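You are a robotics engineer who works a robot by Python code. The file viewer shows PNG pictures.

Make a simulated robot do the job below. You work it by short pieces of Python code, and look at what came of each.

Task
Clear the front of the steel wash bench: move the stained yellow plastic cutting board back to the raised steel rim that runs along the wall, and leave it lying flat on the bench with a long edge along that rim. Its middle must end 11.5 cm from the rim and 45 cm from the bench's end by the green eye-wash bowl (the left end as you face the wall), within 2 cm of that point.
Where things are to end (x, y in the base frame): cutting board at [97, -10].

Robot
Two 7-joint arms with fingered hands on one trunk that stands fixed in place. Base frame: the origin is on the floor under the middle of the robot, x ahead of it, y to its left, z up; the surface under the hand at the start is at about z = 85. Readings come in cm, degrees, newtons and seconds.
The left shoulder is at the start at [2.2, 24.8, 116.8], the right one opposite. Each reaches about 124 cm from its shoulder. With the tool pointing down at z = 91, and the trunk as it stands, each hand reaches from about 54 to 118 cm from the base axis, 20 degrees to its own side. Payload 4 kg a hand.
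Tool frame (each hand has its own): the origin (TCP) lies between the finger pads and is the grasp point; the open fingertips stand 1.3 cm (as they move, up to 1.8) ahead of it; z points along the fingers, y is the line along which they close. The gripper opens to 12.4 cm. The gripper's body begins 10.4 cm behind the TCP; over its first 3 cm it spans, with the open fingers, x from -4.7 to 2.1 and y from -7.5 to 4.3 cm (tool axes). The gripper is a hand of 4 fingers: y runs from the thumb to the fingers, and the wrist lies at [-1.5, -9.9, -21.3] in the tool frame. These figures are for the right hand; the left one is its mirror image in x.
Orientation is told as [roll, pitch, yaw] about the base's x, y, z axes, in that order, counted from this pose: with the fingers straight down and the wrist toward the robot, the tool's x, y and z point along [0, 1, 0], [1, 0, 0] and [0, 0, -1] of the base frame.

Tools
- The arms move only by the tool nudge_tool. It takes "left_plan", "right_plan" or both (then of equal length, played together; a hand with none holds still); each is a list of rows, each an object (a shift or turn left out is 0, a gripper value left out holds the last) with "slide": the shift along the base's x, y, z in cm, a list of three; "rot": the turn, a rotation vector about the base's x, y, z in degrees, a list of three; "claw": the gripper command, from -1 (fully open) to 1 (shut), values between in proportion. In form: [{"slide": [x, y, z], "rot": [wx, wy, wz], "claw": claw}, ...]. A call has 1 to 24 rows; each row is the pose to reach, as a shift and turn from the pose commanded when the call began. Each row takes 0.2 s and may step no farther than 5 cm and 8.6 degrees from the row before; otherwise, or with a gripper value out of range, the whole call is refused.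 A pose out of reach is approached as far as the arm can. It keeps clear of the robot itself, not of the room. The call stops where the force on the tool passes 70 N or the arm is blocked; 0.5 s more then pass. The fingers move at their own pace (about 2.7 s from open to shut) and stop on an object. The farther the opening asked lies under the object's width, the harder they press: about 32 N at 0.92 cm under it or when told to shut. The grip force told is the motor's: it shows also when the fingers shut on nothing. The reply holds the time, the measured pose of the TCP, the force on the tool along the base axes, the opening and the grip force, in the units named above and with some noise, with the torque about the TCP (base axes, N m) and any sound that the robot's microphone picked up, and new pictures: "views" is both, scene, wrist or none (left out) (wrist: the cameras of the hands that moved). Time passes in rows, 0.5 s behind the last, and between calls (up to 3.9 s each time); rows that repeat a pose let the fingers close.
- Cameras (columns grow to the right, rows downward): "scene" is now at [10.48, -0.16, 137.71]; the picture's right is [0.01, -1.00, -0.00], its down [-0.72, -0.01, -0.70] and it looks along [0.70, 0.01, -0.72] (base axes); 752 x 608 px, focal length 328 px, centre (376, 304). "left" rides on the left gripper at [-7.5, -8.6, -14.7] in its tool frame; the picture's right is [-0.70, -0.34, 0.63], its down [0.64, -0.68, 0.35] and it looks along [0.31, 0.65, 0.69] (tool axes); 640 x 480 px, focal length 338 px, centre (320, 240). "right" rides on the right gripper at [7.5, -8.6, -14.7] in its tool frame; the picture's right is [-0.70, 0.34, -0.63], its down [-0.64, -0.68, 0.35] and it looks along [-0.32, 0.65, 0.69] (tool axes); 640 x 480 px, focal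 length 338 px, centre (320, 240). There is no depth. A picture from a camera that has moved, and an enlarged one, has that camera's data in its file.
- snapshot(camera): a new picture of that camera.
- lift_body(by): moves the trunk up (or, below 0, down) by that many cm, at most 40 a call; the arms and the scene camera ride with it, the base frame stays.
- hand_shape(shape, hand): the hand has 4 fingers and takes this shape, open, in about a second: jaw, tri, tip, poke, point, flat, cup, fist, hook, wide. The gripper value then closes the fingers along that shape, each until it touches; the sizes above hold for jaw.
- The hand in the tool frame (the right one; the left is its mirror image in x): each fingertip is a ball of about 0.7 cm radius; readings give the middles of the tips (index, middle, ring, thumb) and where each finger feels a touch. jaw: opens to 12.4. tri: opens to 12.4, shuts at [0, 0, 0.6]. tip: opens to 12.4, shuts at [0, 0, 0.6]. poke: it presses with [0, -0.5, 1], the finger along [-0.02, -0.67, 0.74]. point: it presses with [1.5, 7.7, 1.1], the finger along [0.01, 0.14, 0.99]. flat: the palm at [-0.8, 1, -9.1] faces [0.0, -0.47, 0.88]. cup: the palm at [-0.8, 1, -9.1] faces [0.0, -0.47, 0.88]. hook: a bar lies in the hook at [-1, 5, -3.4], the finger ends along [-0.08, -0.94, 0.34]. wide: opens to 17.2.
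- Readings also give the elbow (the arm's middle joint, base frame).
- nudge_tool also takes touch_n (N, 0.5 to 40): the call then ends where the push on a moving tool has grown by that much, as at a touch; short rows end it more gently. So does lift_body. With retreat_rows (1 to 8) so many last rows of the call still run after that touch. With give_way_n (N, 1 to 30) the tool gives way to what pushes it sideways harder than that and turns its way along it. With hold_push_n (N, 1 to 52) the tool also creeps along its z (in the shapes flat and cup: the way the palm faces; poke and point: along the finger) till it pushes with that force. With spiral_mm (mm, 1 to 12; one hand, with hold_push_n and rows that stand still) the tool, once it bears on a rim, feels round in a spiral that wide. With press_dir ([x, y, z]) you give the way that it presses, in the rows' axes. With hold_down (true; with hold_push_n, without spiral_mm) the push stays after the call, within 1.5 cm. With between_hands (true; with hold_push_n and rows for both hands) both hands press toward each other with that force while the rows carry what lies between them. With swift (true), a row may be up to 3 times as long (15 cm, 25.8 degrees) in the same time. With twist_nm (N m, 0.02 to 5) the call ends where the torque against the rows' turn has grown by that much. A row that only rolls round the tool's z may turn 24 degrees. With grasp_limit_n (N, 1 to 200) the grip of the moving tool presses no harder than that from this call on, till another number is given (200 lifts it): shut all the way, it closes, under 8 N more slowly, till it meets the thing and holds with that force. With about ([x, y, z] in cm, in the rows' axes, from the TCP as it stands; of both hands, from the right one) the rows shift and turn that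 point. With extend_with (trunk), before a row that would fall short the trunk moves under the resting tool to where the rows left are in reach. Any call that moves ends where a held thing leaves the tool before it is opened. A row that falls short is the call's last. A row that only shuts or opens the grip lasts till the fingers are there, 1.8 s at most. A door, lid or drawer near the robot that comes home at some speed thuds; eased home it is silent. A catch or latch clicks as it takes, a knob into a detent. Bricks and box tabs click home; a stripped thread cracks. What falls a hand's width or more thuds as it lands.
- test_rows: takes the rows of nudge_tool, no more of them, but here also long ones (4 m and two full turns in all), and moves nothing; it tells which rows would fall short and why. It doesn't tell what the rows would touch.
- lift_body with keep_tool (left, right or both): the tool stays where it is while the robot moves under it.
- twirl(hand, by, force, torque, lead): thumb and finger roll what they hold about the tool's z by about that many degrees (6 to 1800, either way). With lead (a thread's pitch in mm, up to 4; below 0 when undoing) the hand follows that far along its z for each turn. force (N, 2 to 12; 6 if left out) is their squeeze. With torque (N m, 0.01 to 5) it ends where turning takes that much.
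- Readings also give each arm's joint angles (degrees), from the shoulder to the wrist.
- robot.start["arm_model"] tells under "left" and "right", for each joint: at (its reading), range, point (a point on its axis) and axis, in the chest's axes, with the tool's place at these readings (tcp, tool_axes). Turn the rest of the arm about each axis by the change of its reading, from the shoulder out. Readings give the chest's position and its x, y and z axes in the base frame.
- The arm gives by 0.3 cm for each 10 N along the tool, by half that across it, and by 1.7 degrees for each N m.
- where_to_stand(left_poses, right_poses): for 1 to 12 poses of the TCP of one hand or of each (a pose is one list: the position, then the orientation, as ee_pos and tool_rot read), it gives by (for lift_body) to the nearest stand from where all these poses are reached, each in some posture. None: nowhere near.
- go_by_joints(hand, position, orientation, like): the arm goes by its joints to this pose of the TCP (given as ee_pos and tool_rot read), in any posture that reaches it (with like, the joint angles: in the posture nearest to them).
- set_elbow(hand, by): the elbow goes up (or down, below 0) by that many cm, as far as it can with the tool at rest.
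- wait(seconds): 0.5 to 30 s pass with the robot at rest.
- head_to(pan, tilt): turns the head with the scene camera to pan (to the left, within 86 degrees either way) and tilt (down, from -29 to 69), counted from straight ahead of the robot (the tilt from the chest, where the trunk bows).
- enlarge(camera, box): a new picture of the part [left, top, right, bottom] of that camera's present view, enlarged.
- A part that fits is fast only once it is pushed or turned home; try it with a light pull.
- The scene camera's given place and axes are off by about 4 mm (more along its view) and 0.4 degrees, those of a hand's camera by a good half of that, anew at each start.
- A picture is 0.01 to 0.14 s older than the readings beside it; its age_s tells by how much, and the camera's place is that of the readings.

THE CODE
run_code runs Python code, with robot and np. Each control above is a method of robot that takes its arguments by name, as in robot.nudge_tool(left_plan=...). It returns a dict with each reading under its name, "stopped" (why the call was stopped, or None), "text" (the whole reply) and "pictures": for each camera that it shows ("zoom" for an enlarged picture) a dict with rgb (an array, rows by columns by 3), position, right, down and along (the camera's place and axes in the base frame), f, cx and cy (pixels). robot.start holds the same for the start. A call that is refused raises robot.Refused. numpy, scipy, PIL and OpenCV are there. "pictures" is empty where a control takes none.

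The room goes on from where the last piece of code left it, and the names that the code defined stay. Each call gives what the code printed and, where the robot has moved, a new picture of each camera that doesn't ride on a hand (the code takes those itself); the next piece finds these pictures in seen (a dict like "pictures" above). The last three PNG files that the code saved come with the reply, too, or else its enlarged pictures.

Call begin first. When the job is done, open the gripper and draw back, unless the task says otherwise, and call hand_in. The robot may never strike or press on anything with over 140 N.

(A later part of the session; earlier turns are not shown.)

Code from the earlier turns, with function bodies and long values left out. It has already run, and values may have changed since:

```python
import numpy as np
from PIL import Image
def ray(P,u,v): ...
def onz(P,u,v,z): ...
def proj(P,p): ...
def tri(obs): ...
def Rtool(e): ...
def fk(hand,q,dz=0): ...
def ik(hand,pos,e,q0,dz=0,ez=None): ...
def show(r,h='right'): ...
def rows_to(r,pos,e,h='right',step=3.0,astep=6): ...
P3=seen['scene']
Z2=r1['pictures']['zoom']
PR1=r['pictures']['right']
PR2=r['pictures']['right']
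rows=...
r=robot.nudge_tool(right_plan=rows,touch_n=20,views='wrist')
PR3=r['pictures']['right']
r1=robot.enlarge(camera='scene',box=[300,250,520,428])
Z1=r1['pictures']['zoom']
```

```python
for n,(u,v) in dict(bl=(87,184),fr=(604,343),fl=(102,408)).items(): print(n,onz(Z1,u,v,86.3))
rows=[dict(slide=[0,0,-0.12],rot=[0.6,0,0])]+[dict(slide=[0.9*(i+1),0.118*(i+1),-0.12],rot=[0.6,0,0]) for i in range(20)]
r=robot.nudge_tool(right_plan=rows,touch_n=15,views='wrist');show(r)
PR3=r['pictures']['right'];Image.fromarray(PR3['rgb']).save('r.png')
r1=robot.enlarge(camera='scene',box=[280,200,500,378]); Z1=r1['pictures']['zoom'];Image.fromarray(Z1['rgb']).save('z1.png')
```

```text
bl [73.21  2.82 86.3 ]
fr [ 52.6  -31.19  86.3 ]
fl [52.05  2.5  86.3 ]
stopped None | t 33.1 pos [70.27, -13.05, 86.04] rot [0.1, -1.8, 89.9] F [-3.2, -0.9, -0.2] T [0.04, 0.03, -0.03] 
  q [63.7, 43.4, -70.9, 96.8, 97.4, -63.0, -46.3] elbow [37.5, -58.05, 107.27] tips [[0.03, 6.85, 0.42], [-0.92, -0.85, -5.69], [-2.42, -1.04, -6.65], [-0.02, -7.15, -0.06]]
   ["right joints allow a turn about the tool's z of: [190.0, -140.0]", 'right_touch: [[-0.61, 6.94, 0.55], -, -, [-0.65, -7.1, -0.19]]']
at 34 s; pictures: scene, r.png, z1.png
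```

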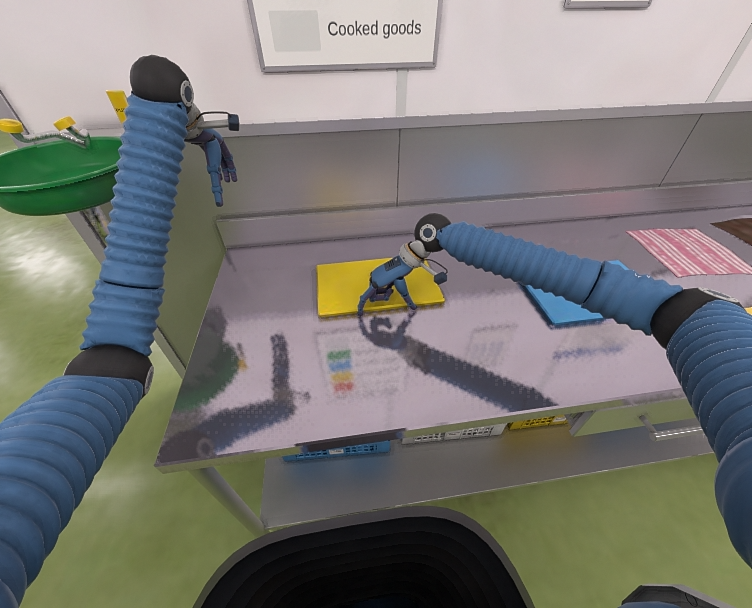

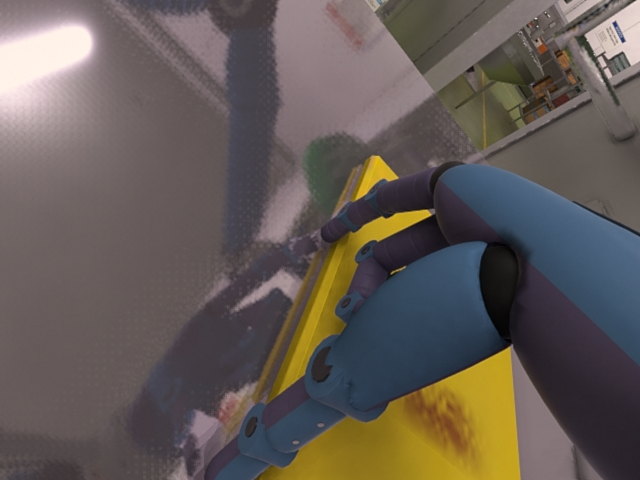

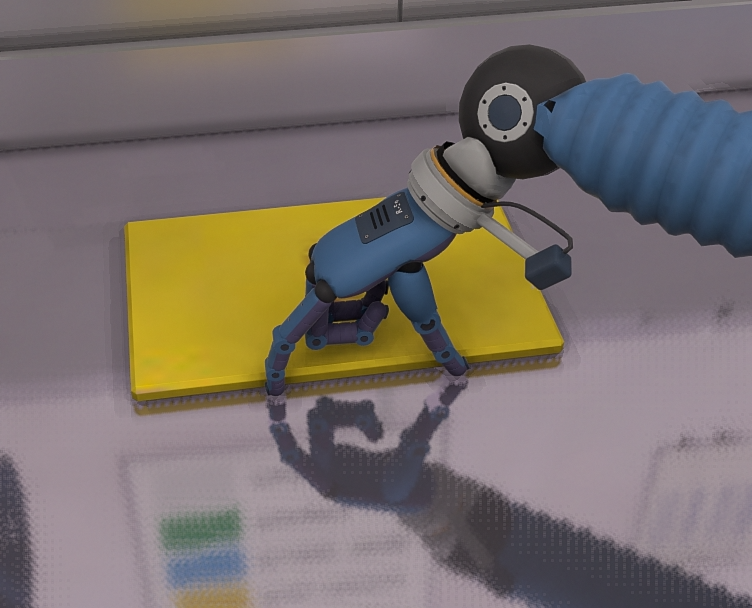

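```python
for n,(u,v) in dict(bl=(125,224),fr=(563,338),fl=(131,388)).items(): print(n,onz(Z1,u,v,86.3))
for n,(u,v) in dict(rimL=(0,153),rimM=(440,116),rimR=(740,89)).items(): print(n,onz(Z1,u,v,85))
print('wrist FL',onz(PR3,374,156,86.4),'wrist bench edge',onz(PR3,420,70,85),onz(PR3,470,135,85))
rows=[dict(slide=[0.9*(i+1),0.12*(i+1),0]) for i in range(13)]
r=robot.nudge_tool(right_plan=rows,touch_n=12,views='wrist');show(r)
PR4=r['pictures']['right'];Image.fromarray(PR4['rgb']).save('r.png')
r1=robot.enlarge(camera='scene',box=[205,170,465,380]); Z1=r1['pictures']['zoom'];Image.fromarray(Z1['rgb']).save('z1.png')
r1=robot.snapshot(camera='left');PL1=r1['pictures']['left'];Image.fromarray(PL1['rgb']).save('l.png')
```

```text
bl [90.84  5.01 86.3 ]
fr [ 70.88 -29.08  86.3 ]
fl [70.01  4.78 86.3 ]
rimL [106.06  17.17  85.  ]
rimM [106.8  -27.08  85.  ]
rimR [107.7  -59.86  85.  ]
wrist FL [70.64  3.79 86.4 ] wrist bench edge [73.04 34.53 85.  ] [86.64 34.93 85.  ]
stopped None | t 40.7 pos [82.03, -11.46, 86.01] rot [0.1, -1.6, 90.0] F [-3.4, -0.3, 0.4] T [0.02, 0.01, 0.01] 
  q [67.6, 32.6, -70.2, 75.9, 100.7, -67.6, -56.4] elbow [43.69, -50.08, 107.89] tips [[0.03, 6.85, 0.42], [-0.92, -0.85, -5.69], [-2.42, -1.04, -6.65], [-0.02, -7.15, -0.06]]
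   ["right joints allow a turn about the tool's z of: [210.0, -120.0]", 'right_touch: [[-0.65, 6.93, 0.54], -, -, [-0.65, -7.06, -0.17]]']
at 42 s; pictures: scene, r.png, z1.png, l.png
```

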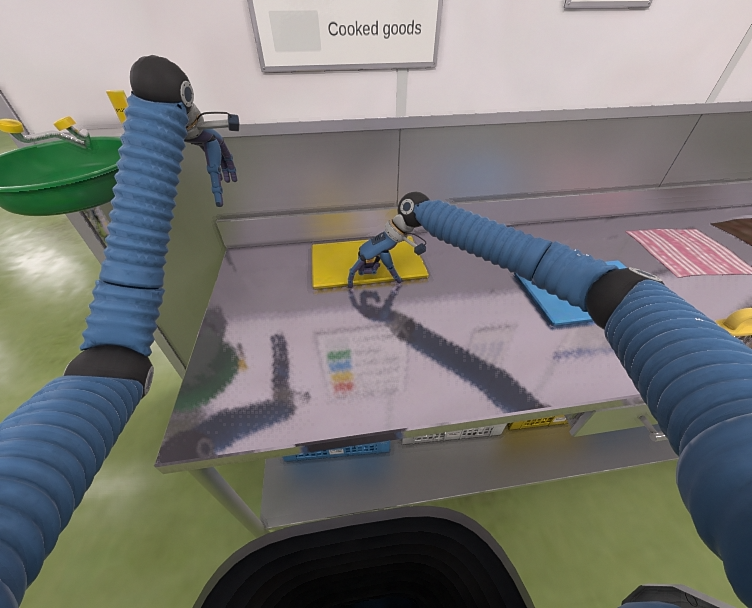

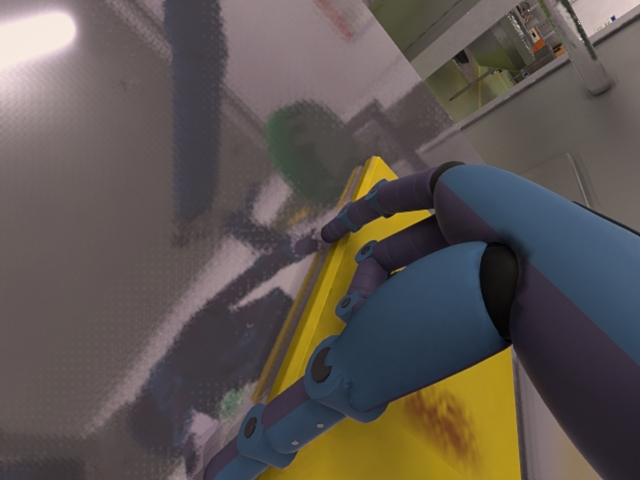

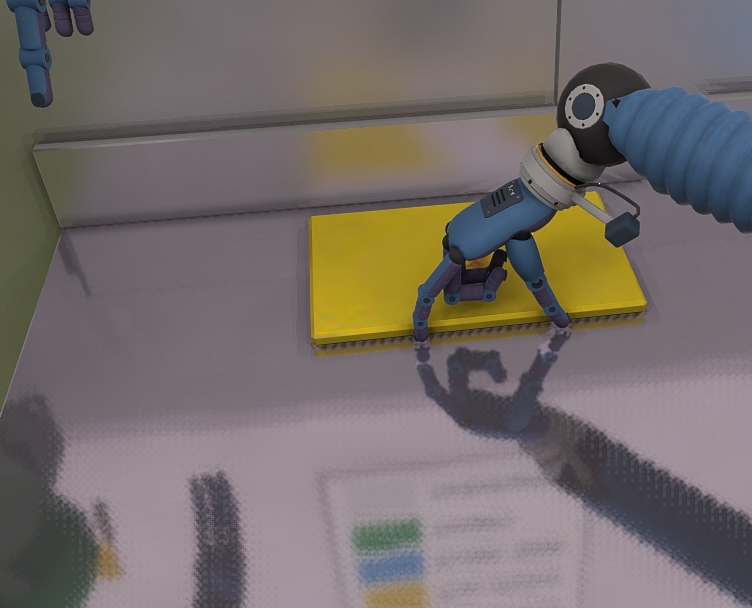

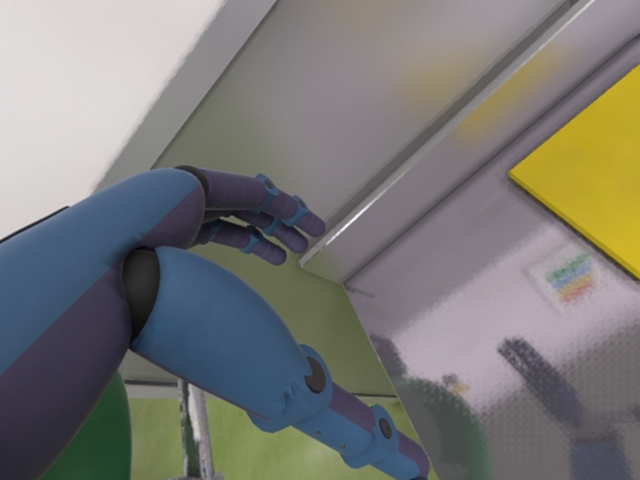

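```python
for n,(u,v) in dict(bl=(309,217),br=(598,194),fr=(646,299),fl=(311,335)).items(): print(n,onz(Z1,u,v,86.3))
for n,(u,v) in dict(corner=(62,228),rimM=(300,208),rimR=(630,182),end=(2,405)).items(): print(n,onz(Z1,u,v,85))
print('left cam')
for n,(u,v) in dict(bl=(510,172),back=(638,66),left=(638,271)).items(): print(n,onz(PL1,u,v,86.3))
for n,(u,v) in dict(corner=(343,284),rim=(500,153),rim2=(638,36),end=(385,375)).items(): print(n,onz(PL1,u,v,85))
```

```text
bl [102.54   6.45  86.3 ]
br [102.78 -27.12  86.3 ]
fr [ 82.54 -27.57  86.3 ]
fl [81.53  6.26 86.3 ]
corner [106.18  34.5   85.  ]
rimM [106.65   7.66  85.  ]
rimR [106.96 -32.15  85.  ]
end [76.98 34.54 85.  ]
left cam
bl [103.99   5.89  86.3 ]
back [104.19 -10.8   86.3 ]
left [86.82  5.78 86.3 ]
corner [108.29  34.49  85.  ]
rim [108.1    4.52  85.  ]
rim2 [108.18 -14.64  85.  ]
end [92.52 34.94 85.  ]
at 42 s; pictures: none, as the robot has not moved
```

```python
rows=[dict(slide=[0.37*(i+1),0.045*(i+1),0]) for i in range(10)]
r=robot.nudge_tool(right_plan=rows,touch_n=8);show(r)
rows=[dict(slide=[-1,0,0.1]),dict(slide=[-2.5,0,0.6]),dict(slide=[-4,0,3])]+[dict(slide=[-4-2*(i+1),-2.5*(i+1),3+2.5*(i+1)]) for i in range(8)]
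r=robot.nudge_tool(right_plan=rows,views='wrist');show(r)
PR5=r['pictures']['right'];Image.fromarray(PR5['rgb']).save('r.png')
r1=robot.enlarge(camera='scene',box=[205,170,465,380]); Z1=r1['pictures']['zoom'];Image.fromarray(Z1['rgb']).save('z1.png')
r1=robot.snapshot(camera='left');PL1=r1['pictures']['left'];Image.fromarray(PL1['rgb']).save('l.png')
```

```text
stopped None | t 46.2 pos [85.68, -11.04, 86.05] rot [0.1, -1.7, 90.0] F [-3.4, 0.1, 0.1] T [-0.04, -0.01, 0.02] 
  q [69.2, 28.9, -70.3, 68.1, 102.1, -69.0, -60.4] elbow [45.71, -46.85, 108.32] tips [[0.03, 6.85, 0.42], [-0.92, -0.85, -5.69], [-2.42, -1.04, -6.65], [-0.02, -7.15, -0.06]]
   ["right joints allow a turn about the tool's z of: [220.0, -110.0]", 'right_touch: [[-0.53, 6.97, 0.46], -, -, [-0.68, -7.13, -0.2]]']
stopped None | t 49.0 pos [65.71, -31.11, 109.2] rot [0.0, -1.7, 90.0] F [0.1, 0.0, 0.9] T [-0.02, 0.01, -0.01] 
  q [74.0, 60.7, -61.2, 103.8, 114.0, -79.4, -48.5] elbow [28.79, -68.71, 118.39] tips [[0.03, 6.85, 0.42], [-0.92, -0.85, -5.69], [-2.42, -1.04, -6.65], [-0.04, -6.86, 0.14]]
   ["right joints allow a turn about the tool's z of: [210.0, -130.0]"]
at 50 s; pictures: scene, r.png, z1.png, l.png
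```

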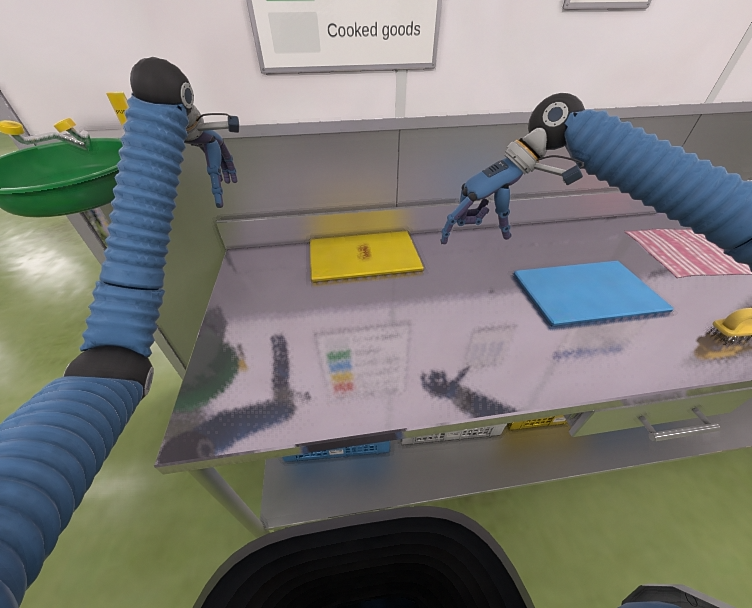

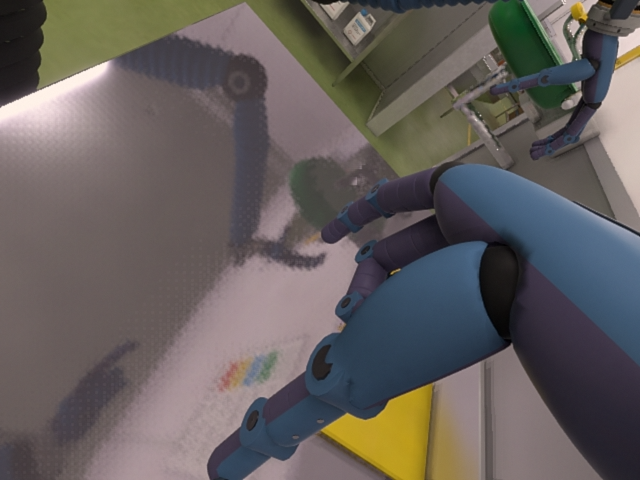

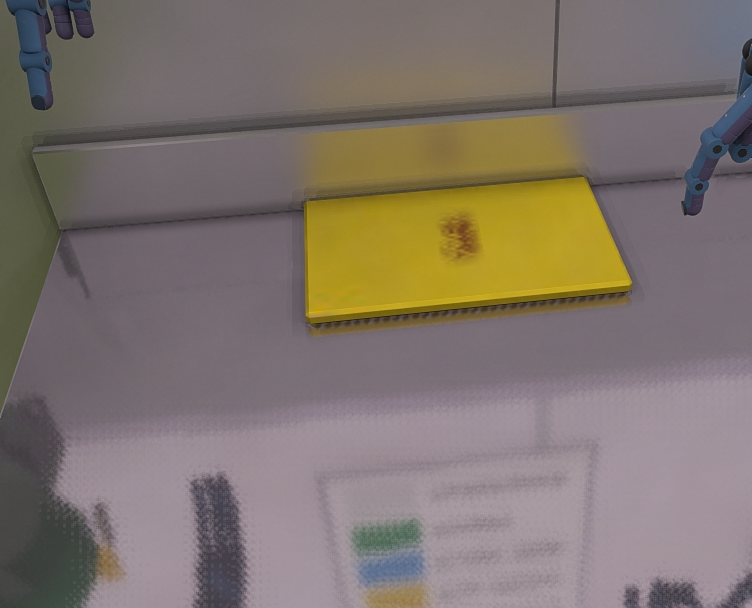

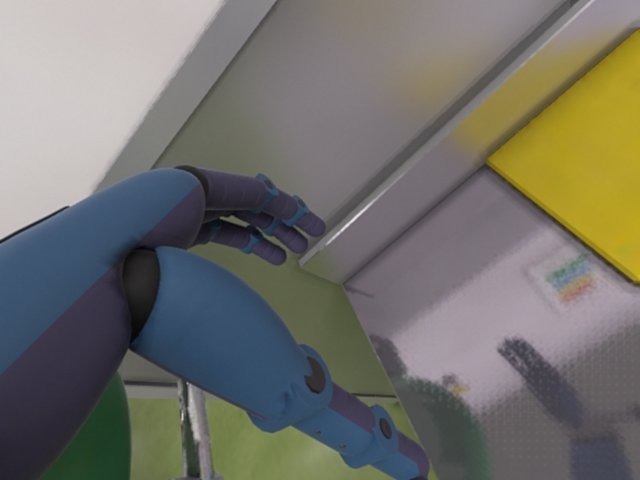

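```python
C=np.array([onz(Z1,u,v,86.3) for u,v in [(304,202),(585,177),(631,280),(307,314)]]);print(C,C.mean(0))
rim=[onz(Z1,u,v,85) for u,v in [(62,230),(290,211),(620,184)]];print(rim)
print('from rim',np.mean([rim[1][0],rim[2][0]])-C.mean(0)[0],'from end',rim[0][1]-C.mean(0)[1])
for n,(u,v) in dict(bl=(486,160),back=(638,29),fl=(637,279)).items(): print(n,onz(PL1,u,v,86.3))
print('blue now',onz(seen['scene'],514,271,86.4),'before',onz(P3,514,270,86.4))
```

```text
[[106.17   6.9   86.3 ]
 [107.03 -26.66  86.3 ]
 [ 86.08 -27.08  86.3 ]
 [ 85.13   6.53  86.3 ]] [ 96.1  -10.08  86.3 ]
[array([106.2 ,  34.45,  85.  ]), array([106.55,   8.7 ,  85.  ]), array([106.96, -31.1 ,  85.  ])]
from rim 10.652978020407573 from end 44.53077732368755
bl [107.93   6.43  86.3 ]
back [108.13 -14.62  86.3 ]
fl [86.4   6.28 86.3 ]
blue now [ 80.07 -53.28  86.4 ] before [ 80.   -53.21  86.4 ]
at 50 s; pictures: none, as the robot has not moved
```

Request:
hand_in()

```text
Handed in.
```

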